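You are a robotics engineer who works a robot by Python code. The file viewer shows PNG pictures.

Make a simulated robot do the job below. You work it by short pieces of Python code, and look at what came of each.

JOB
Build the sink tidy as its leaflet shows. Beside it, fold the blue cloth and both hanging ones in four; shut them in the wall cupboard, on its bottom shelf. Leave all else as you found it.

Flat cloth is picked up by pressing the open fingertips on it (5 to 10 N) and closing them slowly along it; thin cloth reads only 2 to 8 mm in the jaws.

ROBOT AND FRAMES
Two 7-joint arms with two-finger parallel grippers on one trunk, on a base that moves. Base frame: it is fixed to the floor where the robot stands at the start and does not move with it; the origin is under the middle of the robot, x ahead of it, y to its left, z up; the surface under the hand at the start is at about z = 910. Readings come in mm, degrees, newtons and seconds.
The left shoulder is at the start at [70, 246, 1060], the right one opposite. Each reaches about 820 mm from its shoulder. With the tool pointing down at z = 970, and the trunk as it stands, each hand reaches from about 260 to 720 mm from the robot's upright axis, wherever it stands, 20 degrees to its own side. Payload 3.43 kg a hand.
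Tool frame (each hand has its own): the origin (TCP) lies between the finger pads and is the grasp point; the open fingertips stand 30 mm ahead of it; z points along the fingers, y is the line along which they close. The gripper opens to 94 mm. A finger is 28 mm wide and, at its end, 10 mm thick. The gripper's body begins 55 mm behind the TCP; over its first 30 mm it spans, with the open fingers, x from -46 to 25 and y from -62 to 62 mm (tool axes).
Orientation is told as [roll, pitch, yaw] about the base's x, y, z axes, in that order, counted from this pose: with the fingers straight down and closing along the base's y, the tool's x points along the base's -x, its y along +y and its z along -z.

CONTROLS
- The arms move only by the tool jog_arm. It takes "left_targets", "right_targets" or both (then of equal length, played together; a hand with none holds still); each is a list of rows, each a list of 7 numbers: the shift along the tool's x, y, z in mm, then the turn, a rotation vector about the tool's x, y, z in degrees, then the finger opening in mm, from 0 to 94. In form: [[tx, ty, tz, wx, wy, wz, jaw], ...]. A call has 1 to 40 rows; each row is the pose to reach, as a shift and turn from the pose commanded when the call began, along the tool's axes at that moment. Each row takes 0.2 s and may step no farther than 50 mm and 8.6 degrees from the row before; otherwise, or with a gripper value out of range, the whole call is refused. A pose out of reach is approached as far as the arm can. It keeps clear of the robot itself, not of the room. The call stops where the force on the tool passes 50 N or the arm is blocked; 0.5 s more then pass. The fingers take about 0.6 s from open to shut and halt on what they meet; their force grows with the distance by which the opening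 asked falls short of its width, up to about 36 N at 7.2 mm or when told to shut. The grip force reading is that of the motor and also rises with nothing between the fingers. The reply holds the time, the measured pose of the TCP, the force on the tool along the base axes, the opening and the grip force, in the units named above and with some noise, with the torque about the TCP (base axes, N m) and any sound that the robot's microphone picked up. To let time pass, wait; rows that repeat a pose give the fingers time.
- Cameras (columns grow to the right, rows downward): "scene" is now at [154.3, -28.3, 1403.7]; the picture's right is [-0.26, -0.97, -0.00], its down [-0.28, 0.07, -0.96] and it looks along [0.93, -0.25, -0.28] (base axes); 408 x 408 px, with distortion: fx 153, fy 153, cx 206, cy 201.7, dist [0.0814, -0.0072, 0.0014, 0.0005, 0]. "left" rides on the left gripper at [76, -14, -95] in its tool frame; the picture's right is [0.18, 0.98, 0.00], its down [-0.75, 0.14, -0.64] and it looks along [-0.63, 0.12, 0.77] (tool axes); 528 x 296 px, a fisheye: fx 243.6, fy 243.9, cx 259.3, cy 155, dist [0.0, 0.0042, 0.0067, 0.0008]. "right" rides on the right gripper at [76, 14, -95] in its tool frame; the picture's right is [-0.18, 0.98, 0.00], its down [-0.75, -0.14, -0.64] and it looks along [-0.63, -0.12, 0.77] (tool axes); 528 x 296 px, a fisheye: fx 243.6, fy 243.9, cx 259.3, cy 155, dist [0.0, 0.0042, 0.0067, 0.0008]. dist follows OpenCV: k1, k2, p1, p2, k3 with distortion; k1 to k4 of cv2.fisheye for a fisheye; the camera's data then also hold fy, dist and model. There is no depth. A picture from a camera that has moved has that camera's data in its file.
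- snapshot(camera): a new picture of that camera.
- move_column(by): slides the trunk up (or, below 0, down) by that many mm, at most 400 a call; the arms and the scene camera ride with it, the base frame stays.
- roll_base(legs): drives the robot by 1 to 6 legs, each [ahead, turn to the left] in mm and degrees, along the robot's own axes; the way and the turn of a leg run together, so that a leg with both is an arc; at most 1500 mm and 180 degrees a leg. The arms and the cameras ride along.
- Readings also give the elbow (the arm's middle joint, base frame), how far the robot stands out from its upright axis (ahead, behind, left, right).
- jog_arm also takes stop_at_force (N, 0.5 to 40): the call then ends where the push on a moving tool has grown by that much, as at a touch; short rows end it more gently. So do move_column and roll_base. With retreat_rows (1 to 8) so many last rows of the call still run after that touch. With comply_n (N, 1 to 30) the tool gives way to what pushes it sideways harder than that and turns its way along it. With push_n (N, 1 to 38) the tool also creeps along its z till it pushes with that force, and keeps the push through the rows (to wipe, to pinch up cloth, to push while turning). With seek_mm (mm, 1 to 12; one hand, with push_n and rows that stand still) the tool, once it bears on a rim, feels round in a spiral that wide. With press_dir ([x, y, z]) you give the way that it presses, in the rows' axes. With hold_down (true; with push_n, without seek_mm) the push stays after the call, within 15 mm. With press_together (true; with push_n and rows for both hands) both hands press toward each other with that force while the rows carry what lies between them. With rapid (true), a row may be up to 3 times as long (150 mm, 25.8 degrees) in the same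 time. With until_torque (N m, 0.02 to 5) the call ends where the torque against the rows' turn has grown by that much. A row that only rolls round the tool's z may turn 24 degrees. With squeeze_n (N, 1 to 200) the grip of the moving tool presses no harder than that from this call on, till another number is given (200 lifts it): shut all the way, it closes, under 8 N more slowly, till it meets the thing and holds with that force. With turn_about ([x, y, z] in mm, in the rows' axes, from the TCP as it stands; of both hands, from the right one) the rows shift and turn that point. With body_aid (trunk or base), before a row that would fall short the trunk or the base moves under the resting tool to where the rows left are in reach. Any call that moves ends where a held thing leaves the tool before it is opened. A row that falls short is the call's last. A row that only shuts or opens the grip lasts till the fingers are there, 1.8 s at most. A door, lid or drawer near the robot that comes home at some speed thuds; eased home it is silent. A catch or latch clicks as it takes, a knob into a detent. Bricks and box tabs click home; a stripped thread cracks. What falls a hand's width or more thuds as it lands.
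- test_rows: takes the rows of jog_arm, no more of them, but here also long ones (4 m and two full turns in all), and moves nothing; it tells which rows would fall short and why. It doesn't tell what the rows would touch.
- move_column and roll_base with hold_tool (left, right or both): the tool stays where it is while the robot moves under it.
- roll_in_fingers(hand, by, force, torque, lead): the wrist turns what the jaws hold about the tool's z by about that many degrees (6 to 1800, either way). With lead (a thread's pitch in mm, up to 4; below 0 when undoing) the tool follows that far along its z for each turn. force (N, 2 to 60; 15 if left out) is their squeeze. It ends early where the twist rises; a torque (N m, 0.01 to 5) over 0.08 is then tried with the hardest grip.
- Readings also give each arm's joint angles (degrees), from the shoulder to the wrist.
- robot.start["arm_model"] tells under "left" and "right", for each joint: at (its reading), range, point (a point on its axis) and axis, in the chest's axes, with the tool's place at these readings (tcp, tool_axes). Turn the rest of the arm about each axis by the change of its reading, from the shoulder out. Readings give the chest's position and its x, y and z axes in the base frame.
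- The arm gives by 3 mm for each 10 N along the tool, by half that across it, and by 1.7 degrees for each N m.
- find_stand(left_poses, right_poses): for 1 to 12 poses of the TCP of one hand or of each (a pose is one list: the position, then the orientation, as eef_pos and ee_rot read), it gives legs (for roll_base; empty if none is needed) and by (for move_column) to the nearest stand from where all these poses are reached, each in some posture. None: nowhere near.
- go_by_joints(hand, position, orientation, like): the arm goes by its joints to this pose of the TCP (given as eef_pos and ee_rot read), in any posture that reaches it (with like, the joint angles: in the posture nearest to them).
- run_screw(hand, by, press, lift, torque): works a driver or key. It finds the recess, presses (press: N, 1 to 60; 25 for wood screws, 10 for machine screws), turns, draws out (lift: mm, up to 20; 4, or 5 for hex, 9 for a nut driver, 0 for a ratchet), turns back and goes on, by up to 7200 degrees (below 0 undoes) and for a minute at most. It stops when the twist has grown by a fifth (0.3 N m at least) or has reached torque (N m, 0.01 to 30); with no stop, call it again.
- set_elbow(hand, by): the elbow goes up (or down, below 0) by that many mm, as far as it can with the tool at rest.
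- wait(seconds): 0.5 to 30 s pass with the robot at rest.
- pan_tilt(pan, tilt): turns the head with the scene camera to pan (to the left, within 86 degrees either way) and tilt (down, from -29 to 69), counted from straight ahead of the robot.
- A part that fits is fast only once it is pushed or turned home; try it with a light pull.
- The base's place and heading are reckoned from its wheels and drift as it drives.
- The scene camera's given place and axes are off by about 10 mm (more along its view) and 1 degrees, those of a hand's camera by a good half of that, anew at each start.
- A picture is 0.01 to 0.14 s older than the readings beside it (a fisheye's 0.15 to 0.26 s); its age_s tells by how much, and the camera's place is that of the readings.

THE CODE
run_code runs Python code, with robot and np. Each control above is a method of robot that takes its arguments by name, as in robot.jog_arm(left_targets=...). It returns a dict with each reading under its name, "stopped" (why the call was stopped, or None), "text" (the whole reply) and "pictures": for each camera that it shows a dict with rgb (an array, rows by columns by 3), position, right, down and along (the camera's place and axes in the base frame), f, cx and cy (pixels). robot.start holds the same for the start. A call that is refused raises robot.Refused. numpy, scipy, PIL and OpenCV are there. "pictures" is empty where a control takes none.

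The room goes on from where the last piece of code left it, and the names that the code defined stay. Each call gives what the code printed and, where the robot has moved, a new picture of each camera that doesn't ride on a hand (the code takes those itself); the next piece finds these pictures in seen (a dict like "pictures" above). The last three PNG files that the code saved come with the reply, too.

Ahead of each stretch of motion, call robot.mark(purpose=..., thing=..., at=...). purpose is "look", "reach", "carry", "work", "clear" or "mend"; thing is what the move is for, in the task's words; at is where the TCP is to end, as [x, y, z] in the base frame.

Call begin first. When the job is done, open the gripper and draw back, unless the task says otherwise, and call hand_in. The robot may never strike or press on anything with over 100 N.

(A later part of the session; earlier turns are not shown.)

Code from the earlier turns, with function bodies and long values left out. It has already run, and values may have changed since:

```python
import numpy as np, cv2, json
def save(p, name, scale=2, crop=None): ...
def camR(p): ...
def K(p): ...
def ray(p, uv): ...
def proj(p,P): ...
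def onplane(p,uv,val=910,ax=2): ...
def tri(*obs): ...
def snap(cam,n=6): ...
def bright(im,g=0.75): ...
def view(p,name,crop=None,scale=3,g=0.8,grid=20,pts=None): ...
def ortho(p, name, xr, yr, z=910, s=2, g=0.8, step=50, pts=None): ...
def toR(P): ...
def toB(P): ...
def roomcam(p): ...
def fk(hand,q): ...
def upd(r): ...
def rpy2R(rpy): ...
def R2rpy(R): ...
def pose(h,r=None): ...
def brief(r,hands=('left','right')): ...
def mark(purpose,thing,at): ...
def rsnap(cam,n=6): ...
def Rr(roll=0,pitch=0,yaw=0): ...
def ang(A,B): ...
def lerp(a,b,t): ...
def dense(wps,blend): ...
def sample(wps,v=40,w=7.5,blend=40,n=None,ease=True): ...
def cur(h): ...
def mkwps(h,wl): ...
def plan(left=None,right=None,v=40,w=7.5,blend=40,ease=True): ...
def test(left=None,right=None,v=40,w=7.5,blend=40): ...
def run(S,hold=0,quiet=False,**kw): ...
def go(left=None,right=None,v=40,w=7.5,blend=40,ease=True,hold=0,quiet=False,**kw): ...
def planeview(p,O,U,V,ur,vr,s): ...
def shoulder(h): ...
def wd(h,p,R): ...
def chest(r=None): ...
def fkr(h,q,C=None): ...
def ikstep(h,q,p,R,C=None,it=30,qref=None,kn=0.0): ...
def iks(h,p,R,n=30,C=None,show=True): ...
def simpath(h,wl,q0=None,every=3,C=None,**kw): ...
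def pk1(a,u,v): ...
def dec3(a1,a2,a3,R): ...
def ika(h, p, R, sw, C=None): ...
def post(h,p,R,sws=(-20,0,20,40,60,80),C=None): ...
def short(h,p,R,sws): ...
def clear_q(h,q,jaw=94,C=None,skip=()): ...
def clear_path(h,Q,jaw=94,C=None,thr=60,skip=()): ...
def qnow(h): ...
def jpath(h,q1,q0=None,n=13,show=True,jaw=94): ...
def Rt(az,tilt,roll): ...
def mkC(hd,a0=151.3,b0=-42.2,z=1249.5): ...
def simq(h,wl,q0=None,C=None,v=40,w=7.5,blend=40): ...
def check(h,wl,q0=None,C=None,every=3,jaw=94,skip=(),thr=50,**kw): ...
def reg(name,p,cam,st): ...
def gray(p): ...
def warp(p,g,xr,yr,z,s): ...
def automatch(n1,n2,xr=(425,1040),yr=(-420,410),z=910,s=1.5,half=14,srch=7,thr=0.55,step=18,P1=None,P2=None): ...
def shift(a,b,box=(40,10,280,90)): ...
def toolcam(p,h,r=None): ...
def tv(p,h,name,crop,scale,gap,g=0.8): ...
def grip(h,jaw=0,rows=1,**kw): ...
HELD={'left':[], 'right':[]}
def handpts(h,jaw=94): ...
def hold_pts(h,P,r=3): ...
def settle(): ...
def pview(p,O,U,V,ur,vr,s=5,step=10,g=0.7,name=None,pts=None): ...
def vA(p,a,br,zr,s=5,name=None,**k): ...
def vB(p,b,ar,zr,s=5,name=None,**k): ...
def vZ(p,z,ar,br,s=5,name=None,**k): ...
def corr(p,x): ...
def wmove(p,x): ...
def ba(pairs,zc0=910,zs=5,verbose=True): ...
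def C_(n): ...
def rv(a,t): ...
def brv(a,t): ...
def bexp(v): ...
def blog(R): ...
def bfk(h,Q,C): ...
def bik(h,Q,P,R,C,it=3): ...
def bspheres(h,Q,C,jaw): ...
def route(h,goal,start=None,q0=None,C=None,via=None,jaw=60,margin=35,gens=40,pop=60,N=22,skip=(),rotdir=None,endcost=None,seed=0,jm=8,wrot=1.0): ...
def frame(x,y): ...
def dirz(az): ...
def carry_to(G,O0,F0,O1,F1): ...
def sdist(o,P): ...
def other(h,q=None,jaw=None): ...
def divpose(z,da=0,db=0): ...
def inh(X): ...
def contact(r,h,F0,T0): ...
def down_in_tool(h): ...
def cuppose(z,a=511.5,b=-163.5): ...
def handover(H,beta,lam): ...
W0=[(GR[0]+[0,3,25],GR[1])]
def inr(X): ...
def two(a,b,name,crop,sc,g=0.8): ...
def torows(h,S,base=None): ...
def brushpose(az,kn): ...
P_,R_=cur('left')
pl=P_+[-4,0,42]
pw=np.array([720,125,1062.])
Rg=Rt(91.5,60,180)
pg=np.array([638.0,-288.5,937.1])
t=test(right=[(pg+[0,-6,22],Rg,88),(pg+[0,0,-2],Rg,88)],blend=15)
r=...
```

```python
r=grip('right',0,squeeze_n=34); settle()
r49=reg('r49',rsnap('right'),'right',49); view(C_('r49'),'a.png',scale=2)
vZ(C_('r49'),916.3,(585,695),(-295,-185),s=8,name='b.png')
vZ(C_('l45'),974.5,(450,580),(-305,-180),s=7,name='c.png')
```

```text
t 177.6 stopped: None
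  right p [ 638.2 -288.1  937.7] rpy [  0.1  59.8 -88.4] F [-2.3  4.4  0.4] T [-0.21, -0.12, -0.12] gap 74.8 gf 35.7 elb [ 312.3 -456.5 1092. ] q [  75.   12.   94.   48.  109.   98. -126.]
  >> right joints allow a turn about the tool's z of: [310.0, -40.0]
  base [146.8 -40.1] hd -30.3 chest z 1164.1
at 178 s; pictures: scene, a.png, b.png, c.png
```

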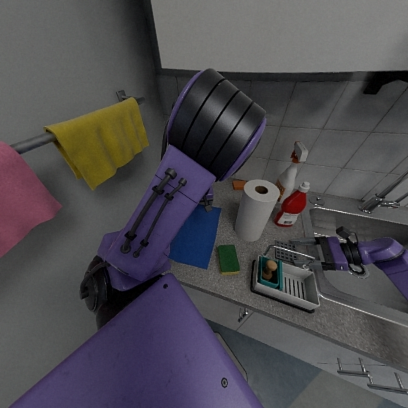

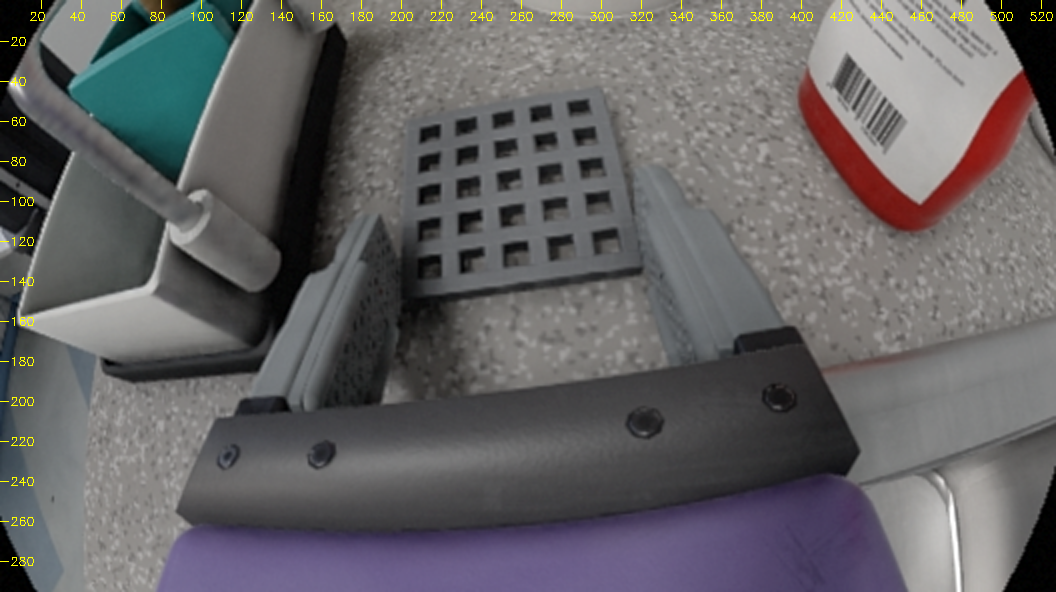

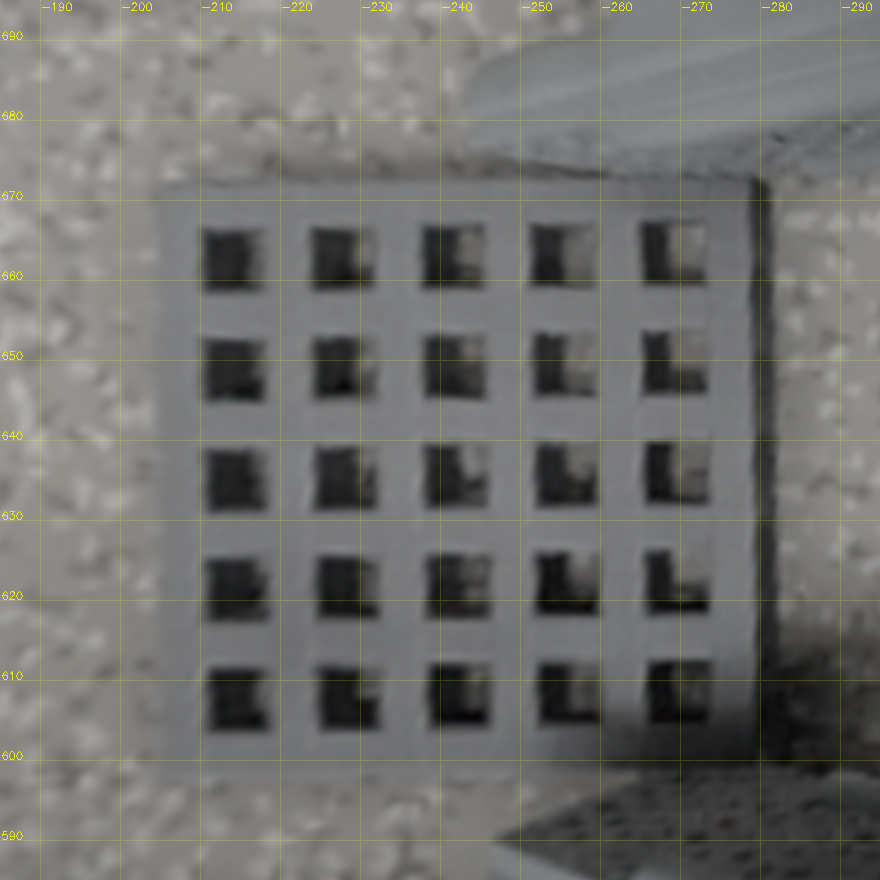

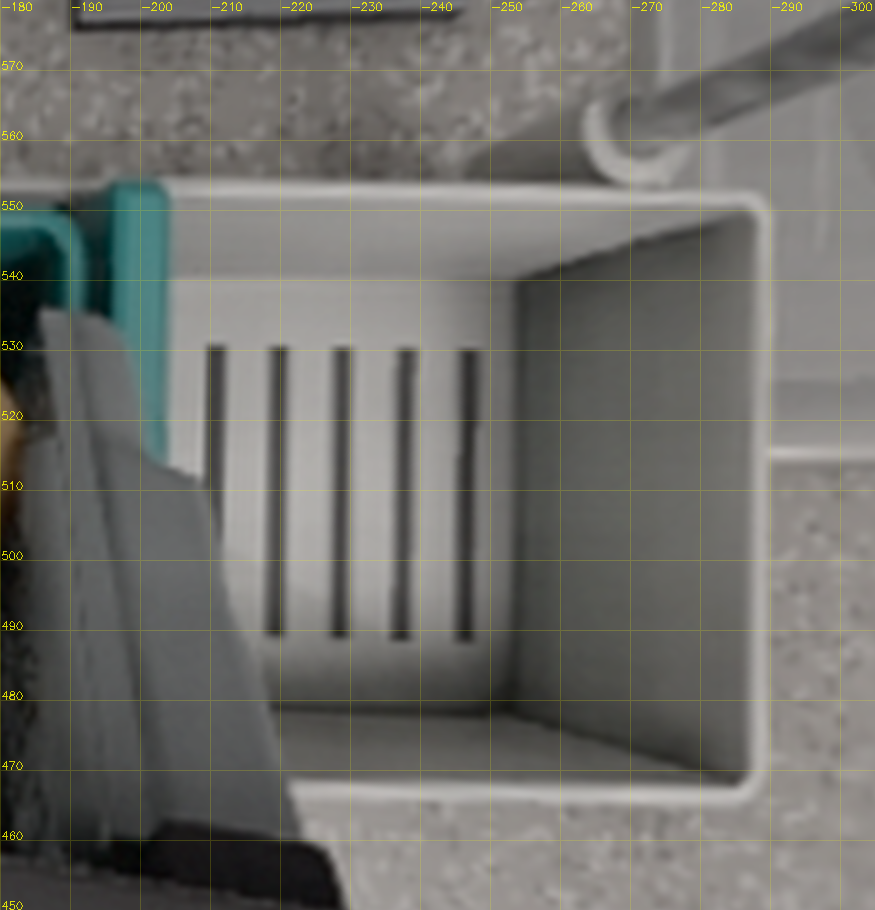

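```python
for n,uvs in (('l45',[(270,35),(330,41),(390,52)]),('l44',[(250,77),(300,78),(340,80)])):
    print(n,onplane(C_(n),uvs,1037))
Gg=pose('right'); O0=np.array([636.2,-204.2,910.2]); F0=rv(np.array([0,0,1.]),np.radians(1.2))
def gridpose(O,th=60,side=4,yaw=-0.7):
    F=rv(np.array([0,0,1.]),np.radians(yaw))@rv(np.array([0,1.,0]),np.radians(-side))@rv(np.array([1.,0,0]),np.radians(-th))
    return carry_to(Gg,O0,F0,O,F)+(F,)
gc=np.array([[sa*37.5,-sb*75,sz*6.3] for sa in (-1,1) for sb in (0,1) for sz in (0,1)])
pe,Re,Fe=gridpose([511.3,-207.3,923.6]); print(pe,R2rpy(Re)); print(np.array([511.3,-207.3,923.6])+gc@Fe.T)
for y in (-47.5,47.5):
    for x in (-14,14): print('tip',pe+Re@[x,y,30],' at rail height',pe+Re@[x,np.sign(y)*52,-30])
hold_pts('right',[O0+F0@g for g in gc[::2]]+[O0,O0+F0@[0,-37,0]],r=4)
other('left')
pa,Ra,_=gridpose([511.3,-209,1003])
post('right',pe,Re)
p1=Gg[0]+[0,-3,22]; q1=simq('right',[(p1,Gg[1],0)])[1][-1]
W=route('right',(pa,Ra,0),q0=q1,start=(p1,Gg[1]),gens=70,jm=10,wrot=2,margin=25,jaw=75)
WG=[(p1,Gg[1],0)]+W
check('right',WG,blend=15,jaw=75,thr=60); test(right=WG,blend=15)
```

```text
l45 [[ 562.1 -168.5 1037. ]
 [ 561.1 -200.  1037. ]
 [ 559.8 -238.5 1037. ]]
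l44 [[ 561.9 -166.7 1037. ]
 [ 561.7 -209.4 1037. ]
 [ 561.8 -247.1 1037. ]]
[ 505.3 -225.4 1009.8] [  3.7  -0.2 -90.5]
[[ 473.9 -206.8  921. ]
 [ 473.7 -201.4  924.1]
 [ 468.9 -244.3  985.8]
 [ 468.8 -238.8  988.9]
 [ 548.7 -207.8  926.2]
 [ 548.6 -202.3  929.4]
 [ 543.7 -245.2  991. ]
 [ 543.6 -239.7  994.2]]
tip [ 459.7 -239.1  976.9]  at rail height [ 451.4 -238.8 1036.5]
tip [ 460.  -211.1  976.8]  at rail height [ 451.6 -210.8 1036.4]
tip [ 554.5 -239.9  983. ]  at rail height [ 555.2 -239.6 1043.1]
tip [ 554.8 -211.9  982.9]  at rail height [ 555.4 -211.6 1043. ]
  sw -20 -
  sw 0 elb [ 237. -264. 1413.] [160, -16, 36, 109, 12, -49, 113]
  sw 20 elb [ 250. -343. 1398.] [148, -3, 45, 109, -15, -54, 135] | [148, -3, 45, 109, 136, 54, -73]
  sw 40 elb [ 264. -412. 1358.] [135, 8, 56, 109, -34, -66, 154] | [135, 8, 56, 109, 110, 66, -62]
  sw 60 elb [ 278. -463. 1296.] [120, 16, 69, 109, -46, -82, 168] | [120, 16, 69, 109, 87, 82, -59]
  sw 80 elb [ 288. -490. 1219.] [102, 20, 85, 109, 66, 101, -63]
route cost 6.5
  2 [ 647. -283. 1037.] [84, 13, 96, 52, 109, 102, -118] elb [ 316. -464. 1137.] 
  5 [ 577. -257. 1113.] [89, 27, 101, 80, 111, 95, -98] elb [ 268. -515. 1164.] 
  8 [ 503. -253. 1120.] [100, 35, 96, 100, 101, 97, -86] elb [ 232. -535. 1210.] 
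  11 [ 498. -243. 1107.] [110, 28, 89, 105, 88, 101, -77] elb [ 248. -511. 1257.] 
  14 [ 505. -227. 1089.] [116, 20, 84, 105, 79, 102, -68] elb [ 271. -478. 1284.] 
  clear: {'counter': (20, 'held', 0), 'roll': (33, 'held', 4), 'redbottle': (50, 'finger', 2), 'tidy': (3, 'held', 14), 'trail': (4, 'held', 14), 'brush': (24, 'held', 10)}
15 rows: every row is in reach
at 178 s; pictures: scene
```

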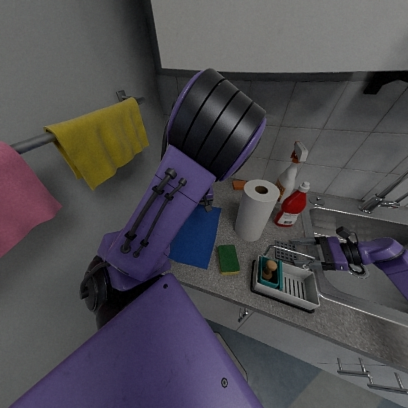

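```python
mark('carry','grid',pe)
r=go(right=WG,blend=15,v=36); settle()
r50=reg('r50',rsnap('right'),'right',50); l50=reg('l50',rsnap('left'),'left',50)
P_,R_=pose('right'); gin=(O0+gc@F0.T-Gg[0])@Gg[1]
view(C_('r50'),'a.png',scale=2,pts=P_+gin@R_.T)
vZ(C_('r50'),974.5,(450,580),(-305,-180),s=7,name='b.png')
```

```text
t 181.7 stopped: None
  right p [ 505.3 -227.  1089.2] rpy [  3.6  -0.1 -90.6] F [ 0.1  0.1 -0.4] T [-0.01, 0.02, 0.01] gap 74.8 gf 35.6 elb [ 271.5 -478.8 1283. ] q [116.  20.  85. 106.  79. 103. -68.]
  >> right joints allow a turn about the tool's z of: [270.0, -100.0]
  base [146.8 -40.1] hd -30.3 chest z 1164.1
at 182 s; pictures: scene, a.png, b.png
```

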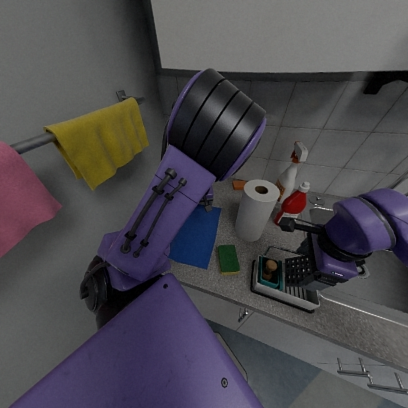

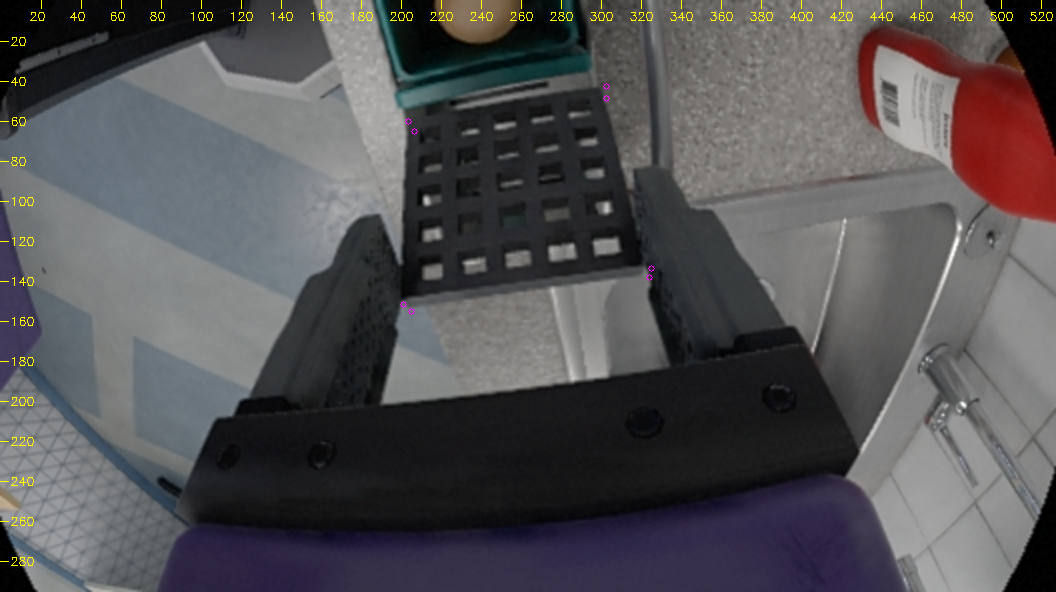

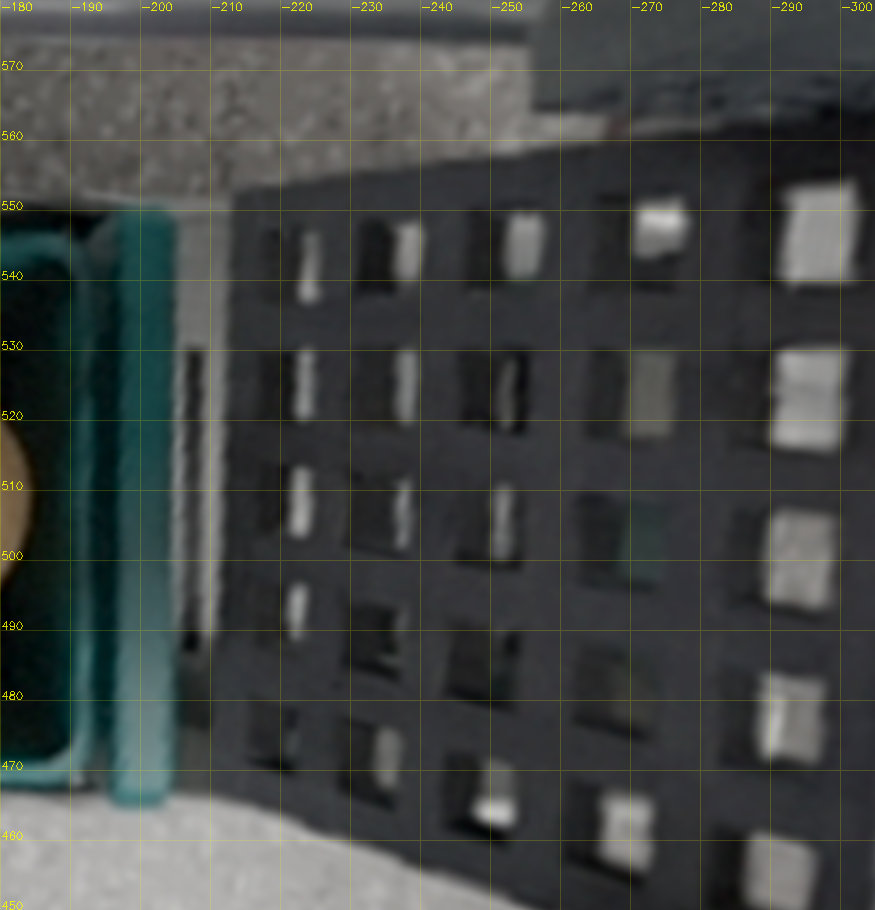

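```python
p1_,Re,_=gridpose([511.2,-208.2,965]); p2_,_,_=gridpose([511.2,-208.0,920])
r=go(right=[(p1_,Re,0),(p2_,Re,0)],v=5,ease=False,blend=5,stop_at_force=3.5); settle()
P_,R_=pose('right'); print(P_+gin@R_.T)
r51=reg('r51',rsnap('right'),'right',51); view(C_('r51'),'a.png',scale=2,pts=P_+gin@R_.T)
```

```text
t 184.6 stopped: stopped in row 10 (right hand): the force on the tool changed by as much as was asked; the commanded pose now lies on the row's line, as far along as the tool got
  right p [ 505.5 -226.8 1053.3] rpy [  3.7  -0.3 -90.5] F [0.1 0.2 0.2] T [-0.08, 0.01, -0.02] gap 74.8 gf 36.2 elb [ 277.1 -481.9 1267. ] q [112.  20.  82. 108.  76.  99. -65.]
  >> right joints allow a turn about the tool's z of: [280.0, -100.0]
  >> stopped in row 10 (right hand): the force on the tool changed by as much as was asked; the commanded pose now lies on the row's line, as far along as the tool got
  base [146.8 -40.1] hd -30.3 chest z 1164.0
   right off by [ 0.2 -0.7 47.1]
[[ 473.9 -208.   964.6]
 [ 473.7 -202.6  967.7]
 [ 468.8 -245.5 1029.3]
 [ 468.7 -240.  1032.5]
 [ 548.7 -209.   969.8]
 [ 548.5 -203.6  973. ]
 [ 543.6 -246.5 1034.6]
 [ 543.5 -241.  1037.8]]
at 185 s; pictures: scene, a.png
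```

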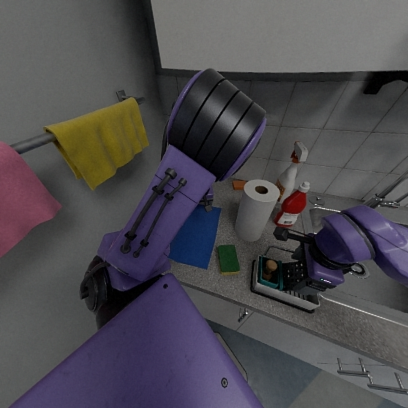

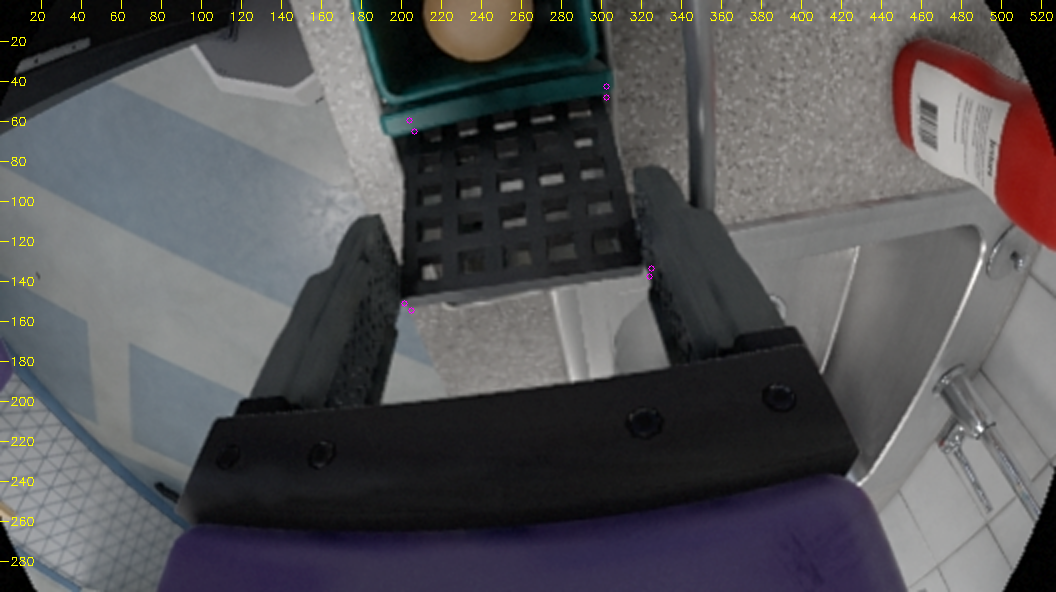

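```python
p=C_('r51'); o=R_.T@(p['position']-P_)
for uv in [(336,103),(318,84),(333,84),(356,105)]:
    d=R_.T@ray(p,uv)[0]; print(uv,np.round(o+d*(14-o[0])/d[0],1))
print(onplane(p,[(347,30),(350,80)],1037))
view(p,'a.png',crop=(270,10,380,120),scale=9,grid=10,g=0.6)
ims=[]
for n in ['l19','l20','l21','l22','l23','l24']:
    q=C_(n); print(n,np.round(q['position']))
```

```text
(336, 103) [14.  39.7  2.8]
(318, 84) [14.  36.  26.4]
(333, 84) [14.  43.9 24. ]
(356, 105) [14.  48.3 -1.3]
[[ 558.3 -182.8 1037. ]
 [ 558.9 -209.9 1037. ]]
l19 [ 524. -349. 1065.]
l20 [ 526. -348. 1054.]
l21 [ 523. -347. 1055.]
l22 [ 523. -345. 1052.]
l23 [ 523. -345. 1025.]
l24 [ 523. -345. 1018.]
at 185 s; pictures: a.png
```

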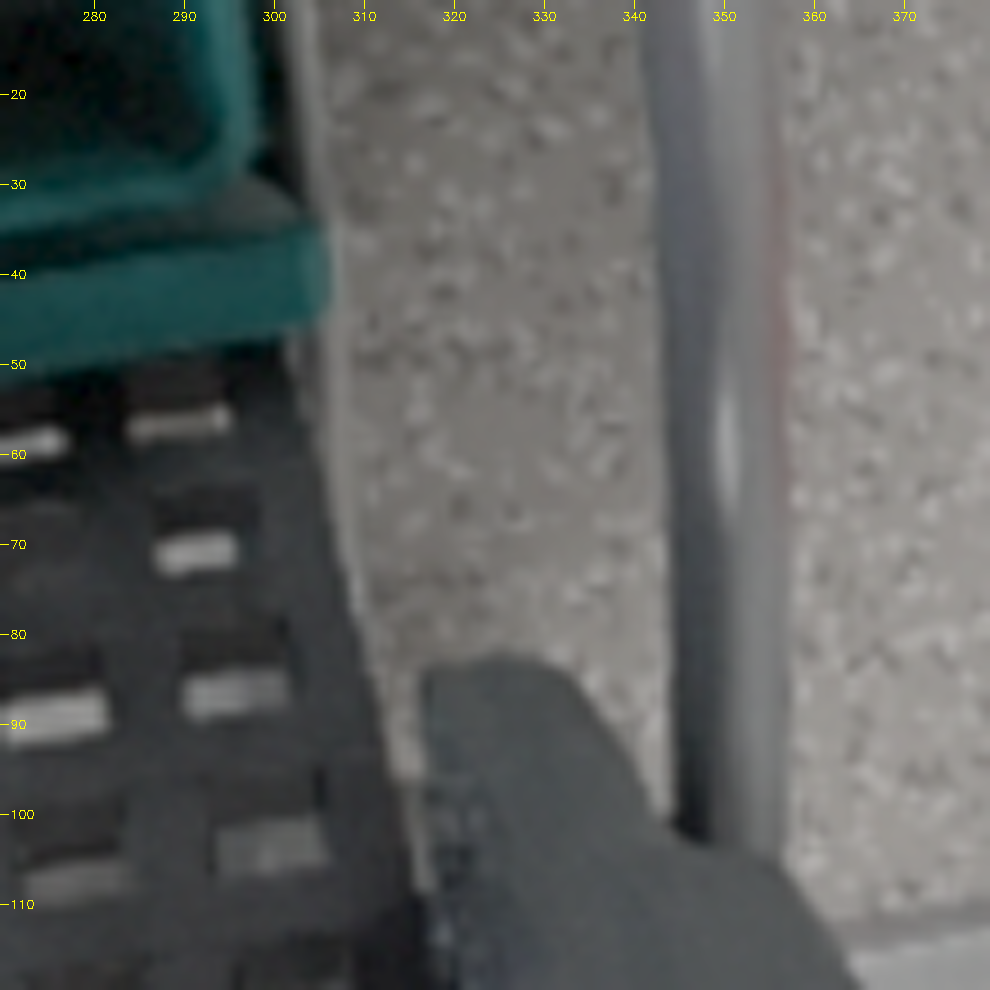

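```python
for n in ['l25','l26','l27','l28','l29','l30','l31','l32','r32','r33','r34','r36','r37']:
    print(n,np.round(C_(n)['position']))
view(C_('l21'),'a.png',scale=2,g=0.6)
view(C_('r47'),'b.png',crop=(70,0,210,140),scale=7,g=0.6,grid=10)
view(C_('r49'),'c.png',crop=(0,0,150,150),scale=6,g=0.6,grid=10)
```

```text
l25 [ 523. -330. 1036.]
l26 [ 982.  137. 1164.]
l27 [ 991.  133. 1113.]
l28 [ 500. -150. 1187.]
l29 [ 499. -150. 1131.]
l30 [ 828.  -24. 1102.]
l31 [ 829.  -26. 1035.]
l32 [ 574. -268. 1177.]
r32 [ 458. -469. 1170.]
r33 [ 548. -300. 1177.]
r34 [ 547. -296. 1144.]
r36 [ 548. -297. 1139.]
r37 [ 548. -298. 1142.]
at 185 s; pictures: a.png, b.png, c.png
```

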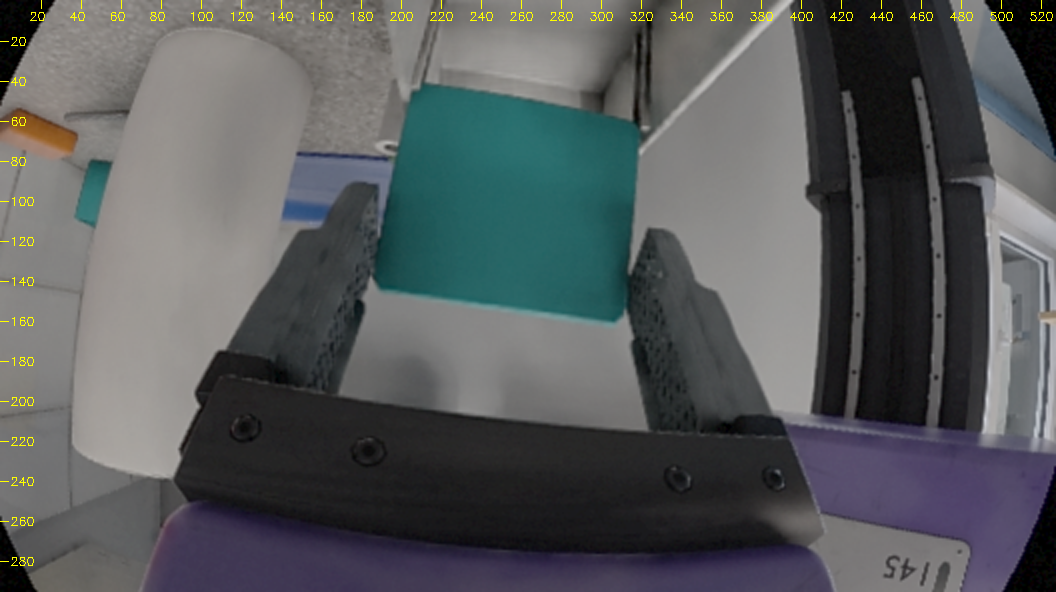

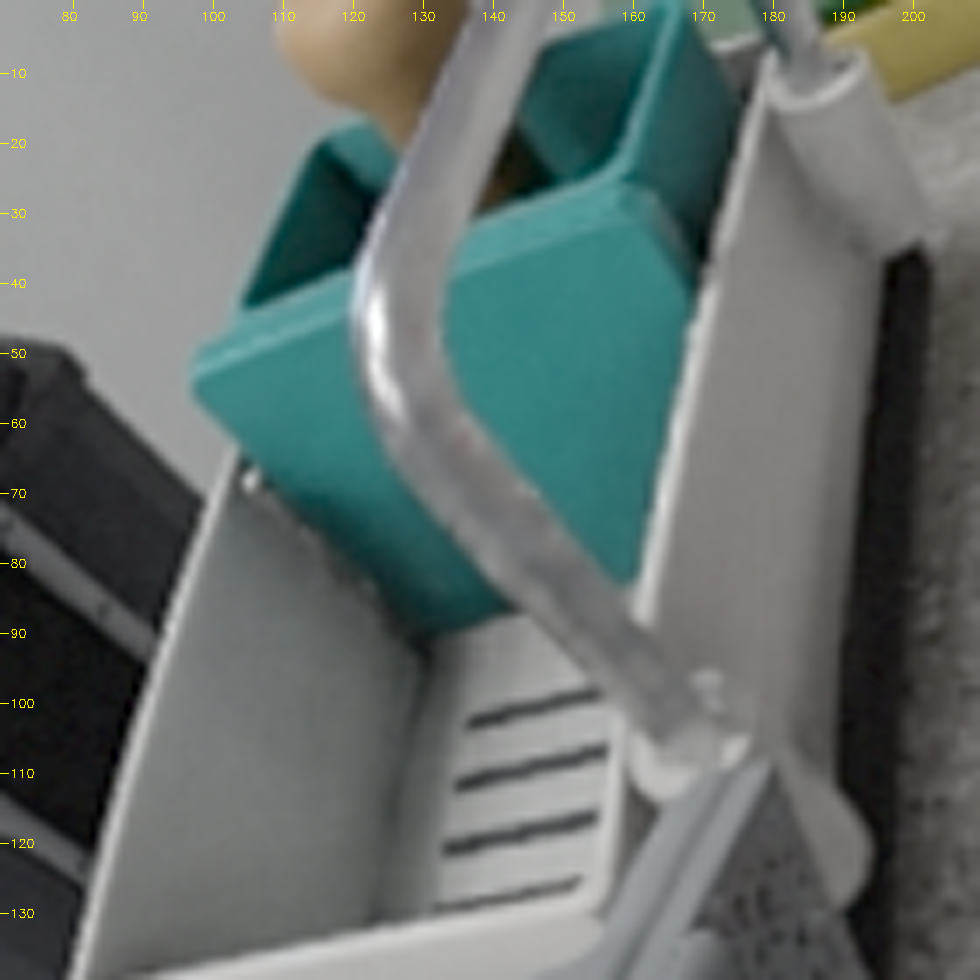

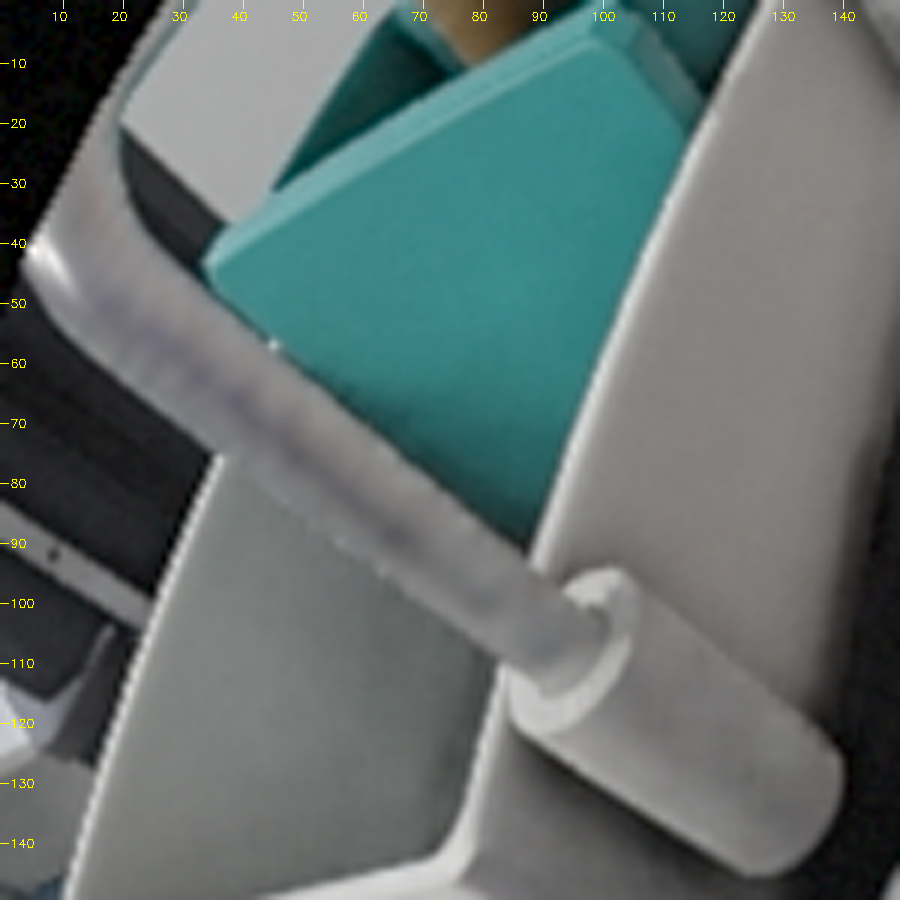

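```python
print(tri((C_('r47'),(105.3,68.3)),(C_('r49'),(45,57.3))))
print(onplane(C_('r47'),[(105.3,68.3)],470,0), onplane(C_('r47'),[(105.3,68.3)],971))
print('divider corner',tri((C_('r47'),(97,55)),(C_('r49'),(34,45))))
vZ(C_('r47'),974.5,(450,580),(-305,-180),s=7,name='a.png',g=0.6)
vZ(C_('r41'),974.5,(450,580),(-305,-180),s=7,name='b.png',g=0.6)
vZ(C_('r41'),921,(450,580),(-305,-180),s=7,name='c.png',g=0.6)
```

```text
(array([ 475.7, -206.8,  974.9]), [[0.4, -1.9], [-0.4, 2.4]])
[[ 470.  -203.6  970.1]] [[ 471.2 -204.8  971. ]]
divider corner (array([ 471.5, -199.8,  988.5]), [[0.1, -0.3], [-0.1, 0.4]])
at 185 s; pictures: a.png, b.png, c.png
```

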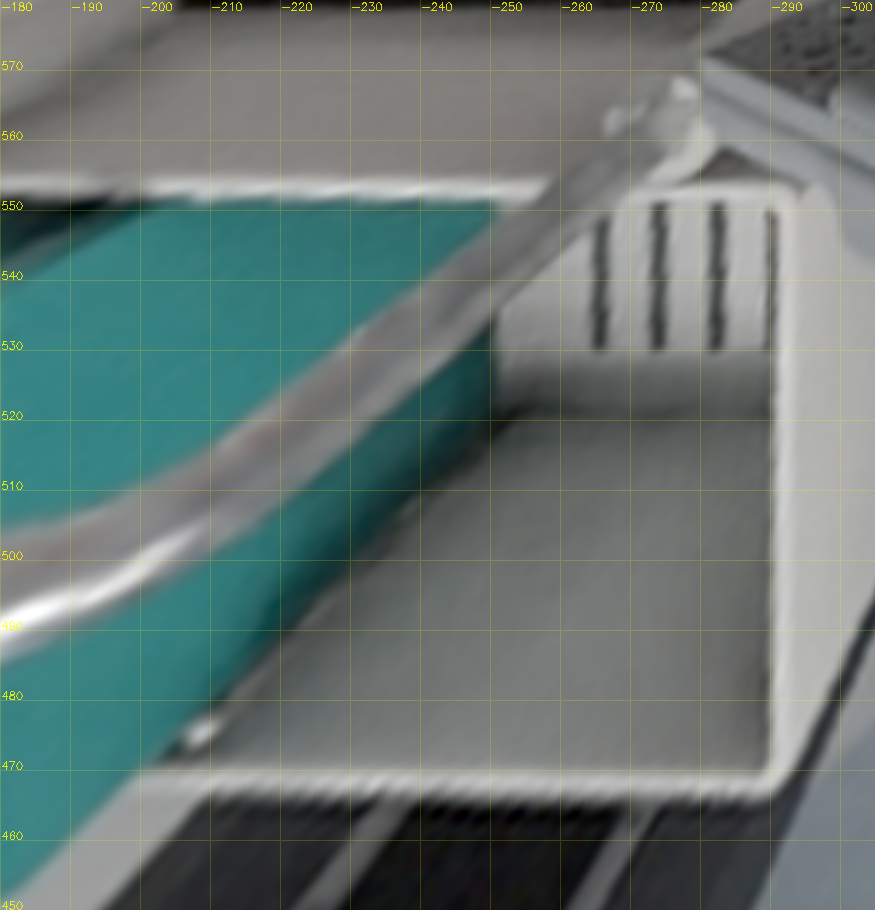

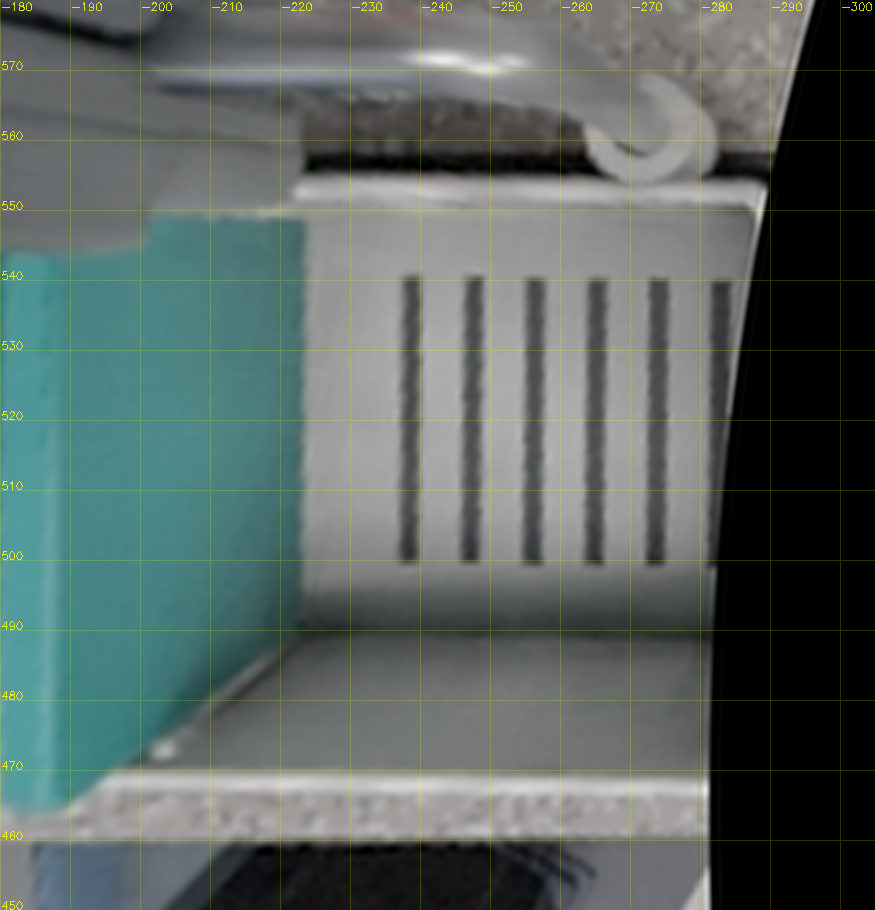

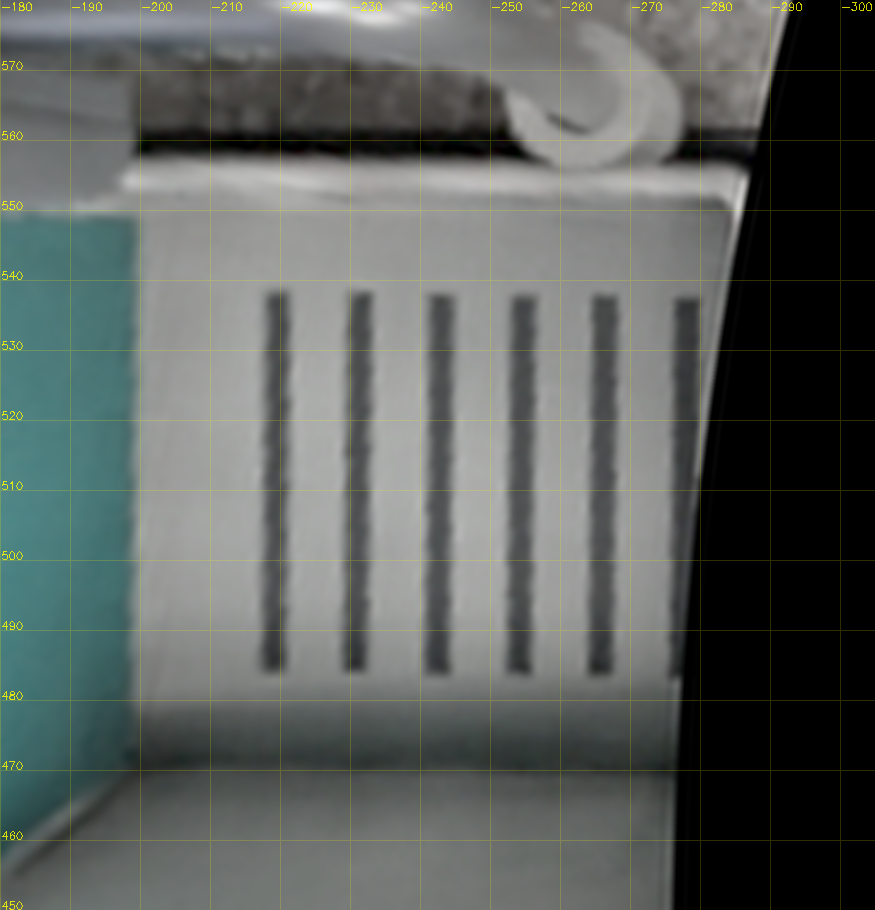

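```python
p1_,Re,_=gridpose([511.0,-211.4,967.5]); p2_,_,_=gridpose([511.2,-211.2,920])
r=go(right=[(p1_,Re,0),(p2_,Re,0)],v=4.5,ease=False,blend=1,stop_at_force=3.5); settle()
P_,R_=pose('right'); print(P_+gin@R_.T)
r52=reg('r52',rsnap('right'),'right',52); view(C_('r52'),'a.png',scale=2,pts=P_+gin@R_.T)
```

```text
t 188.4 stopped: stopped in row 12 (right hand): the force on the tool changed by as much as was asked; the commanded pose now lies on the row's line, as far along as the tool got
  right p [ 504.8 -229.4 1008.8] rpy [  3.6  -0.2 -90.5] F [-0.6  0.5  1.7] T [-0.05, -0.05, 0.0] gap 74.8 gf 35.9 elb [ 283.  -486.9 1246. ] q [108.  20.  79. 109.  73.  94. -61.]
  >> right joints allow a turn about the tool's z of: [280.0, -110.0]
  >> stopped in row 12 (right hand): the force on the tool changed by as much as was asked; the commanded pose now lies on the row's line, as far along as the tool got
  base [146.8 -40.1] hd -30.3 chest z 1164.1
   right off by [-0.4 -0.2  2.6]
[[ 473.3 -210.9  920. ]
 [ 473.1 -205.4  923.2]
 [ 468.3 -248.3  984.8]
 [ 468.2 -242.9  987.9]
 [ 548.1 -211.8  925.2]
 [ 548.  -206.4  928.3]
 [ 543.2 -249.3  989.9]
 [ 543.  -243.8  993.1]]
at 189 s; pictures: scene, a.png
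```

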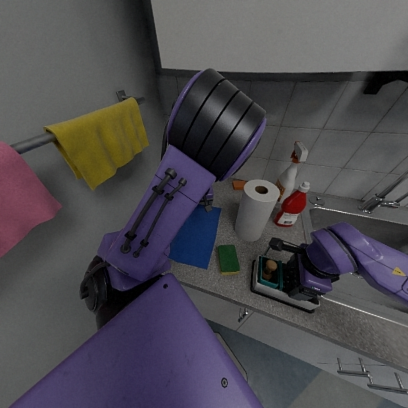

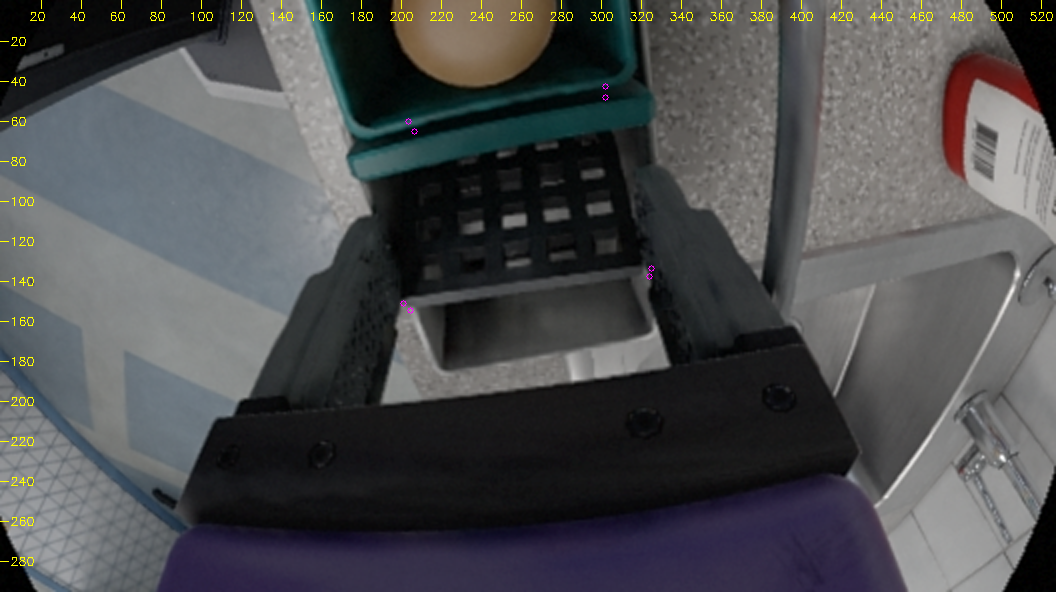

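```python
P_,R_=cur('right'); HELD['right']=[]
pu=P_+[-1.5,0,0]-50*R_[:,2]
mark('clear','grid',pu)
r=run({'right':[(P_+[-1.2,0,0.5],R_,81)]*3})
r53=reg('r53',rsnap('right'),'right',53); view(C_('r53'),'a.png',scale=2,g=0.6)
```

```text
t 189.7 stopped: None
  right p [ 503.6 -229.1 1009.3] rpy [  3.6  -0.2 -90.5] F [-0.1  0.3  1. ] T [-0.04, -0.03, -0.01] gap 80.8 gf 0.2 elb [ 282.  -487.1 1246.1] q [108.  20.  79. 110.  73.  94. -61.]
  >> right joints allow a turn about the tool's z of: [280.0, -110.0]
  base [146.8 -40.1] hd -30.3 chest z 1164.1
at 190 s; pictures: scene, a.png
```

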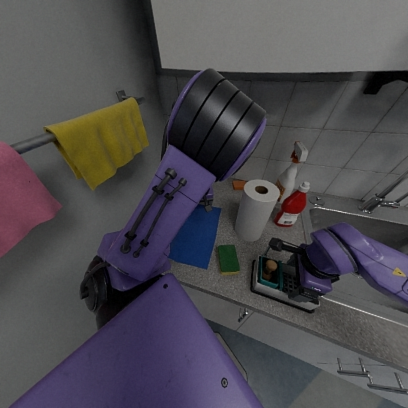

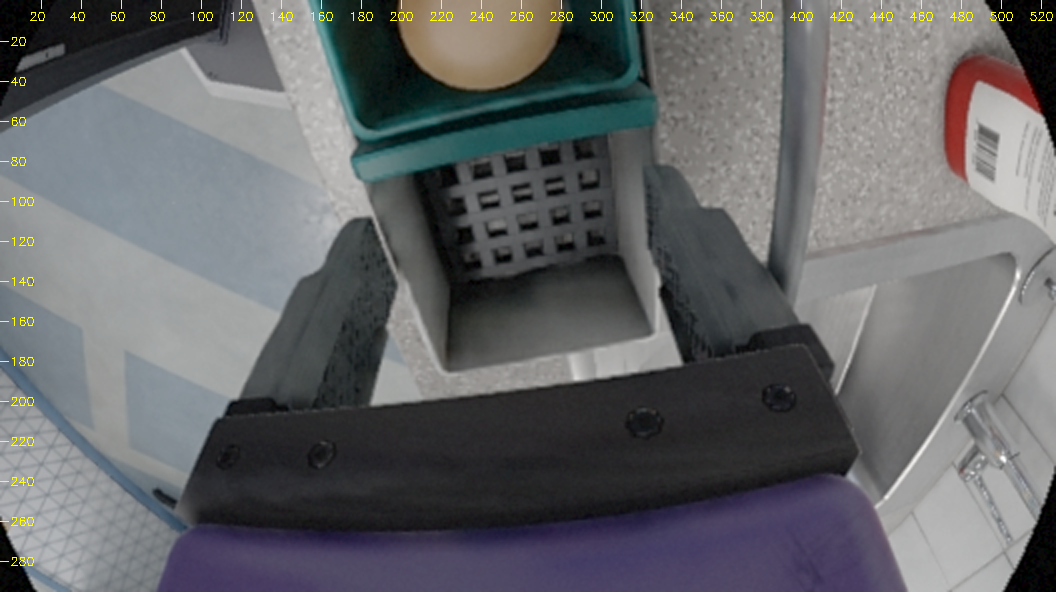

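```python
r54=reg('r54',rsnap('right',10),'right',54); p=C_('r54')
view(p,'a.png',crop=(180,50,340,190),scale=6,g=0.5,grid=10)
vZ(p,927,(450,570),(-310,-190),s=8,name='b.png',g=0.5)
print(p['position'])
```

```text
[ 511.6 -158.8 1105.6]
at 190 s; pictures: a.png, b.png
```

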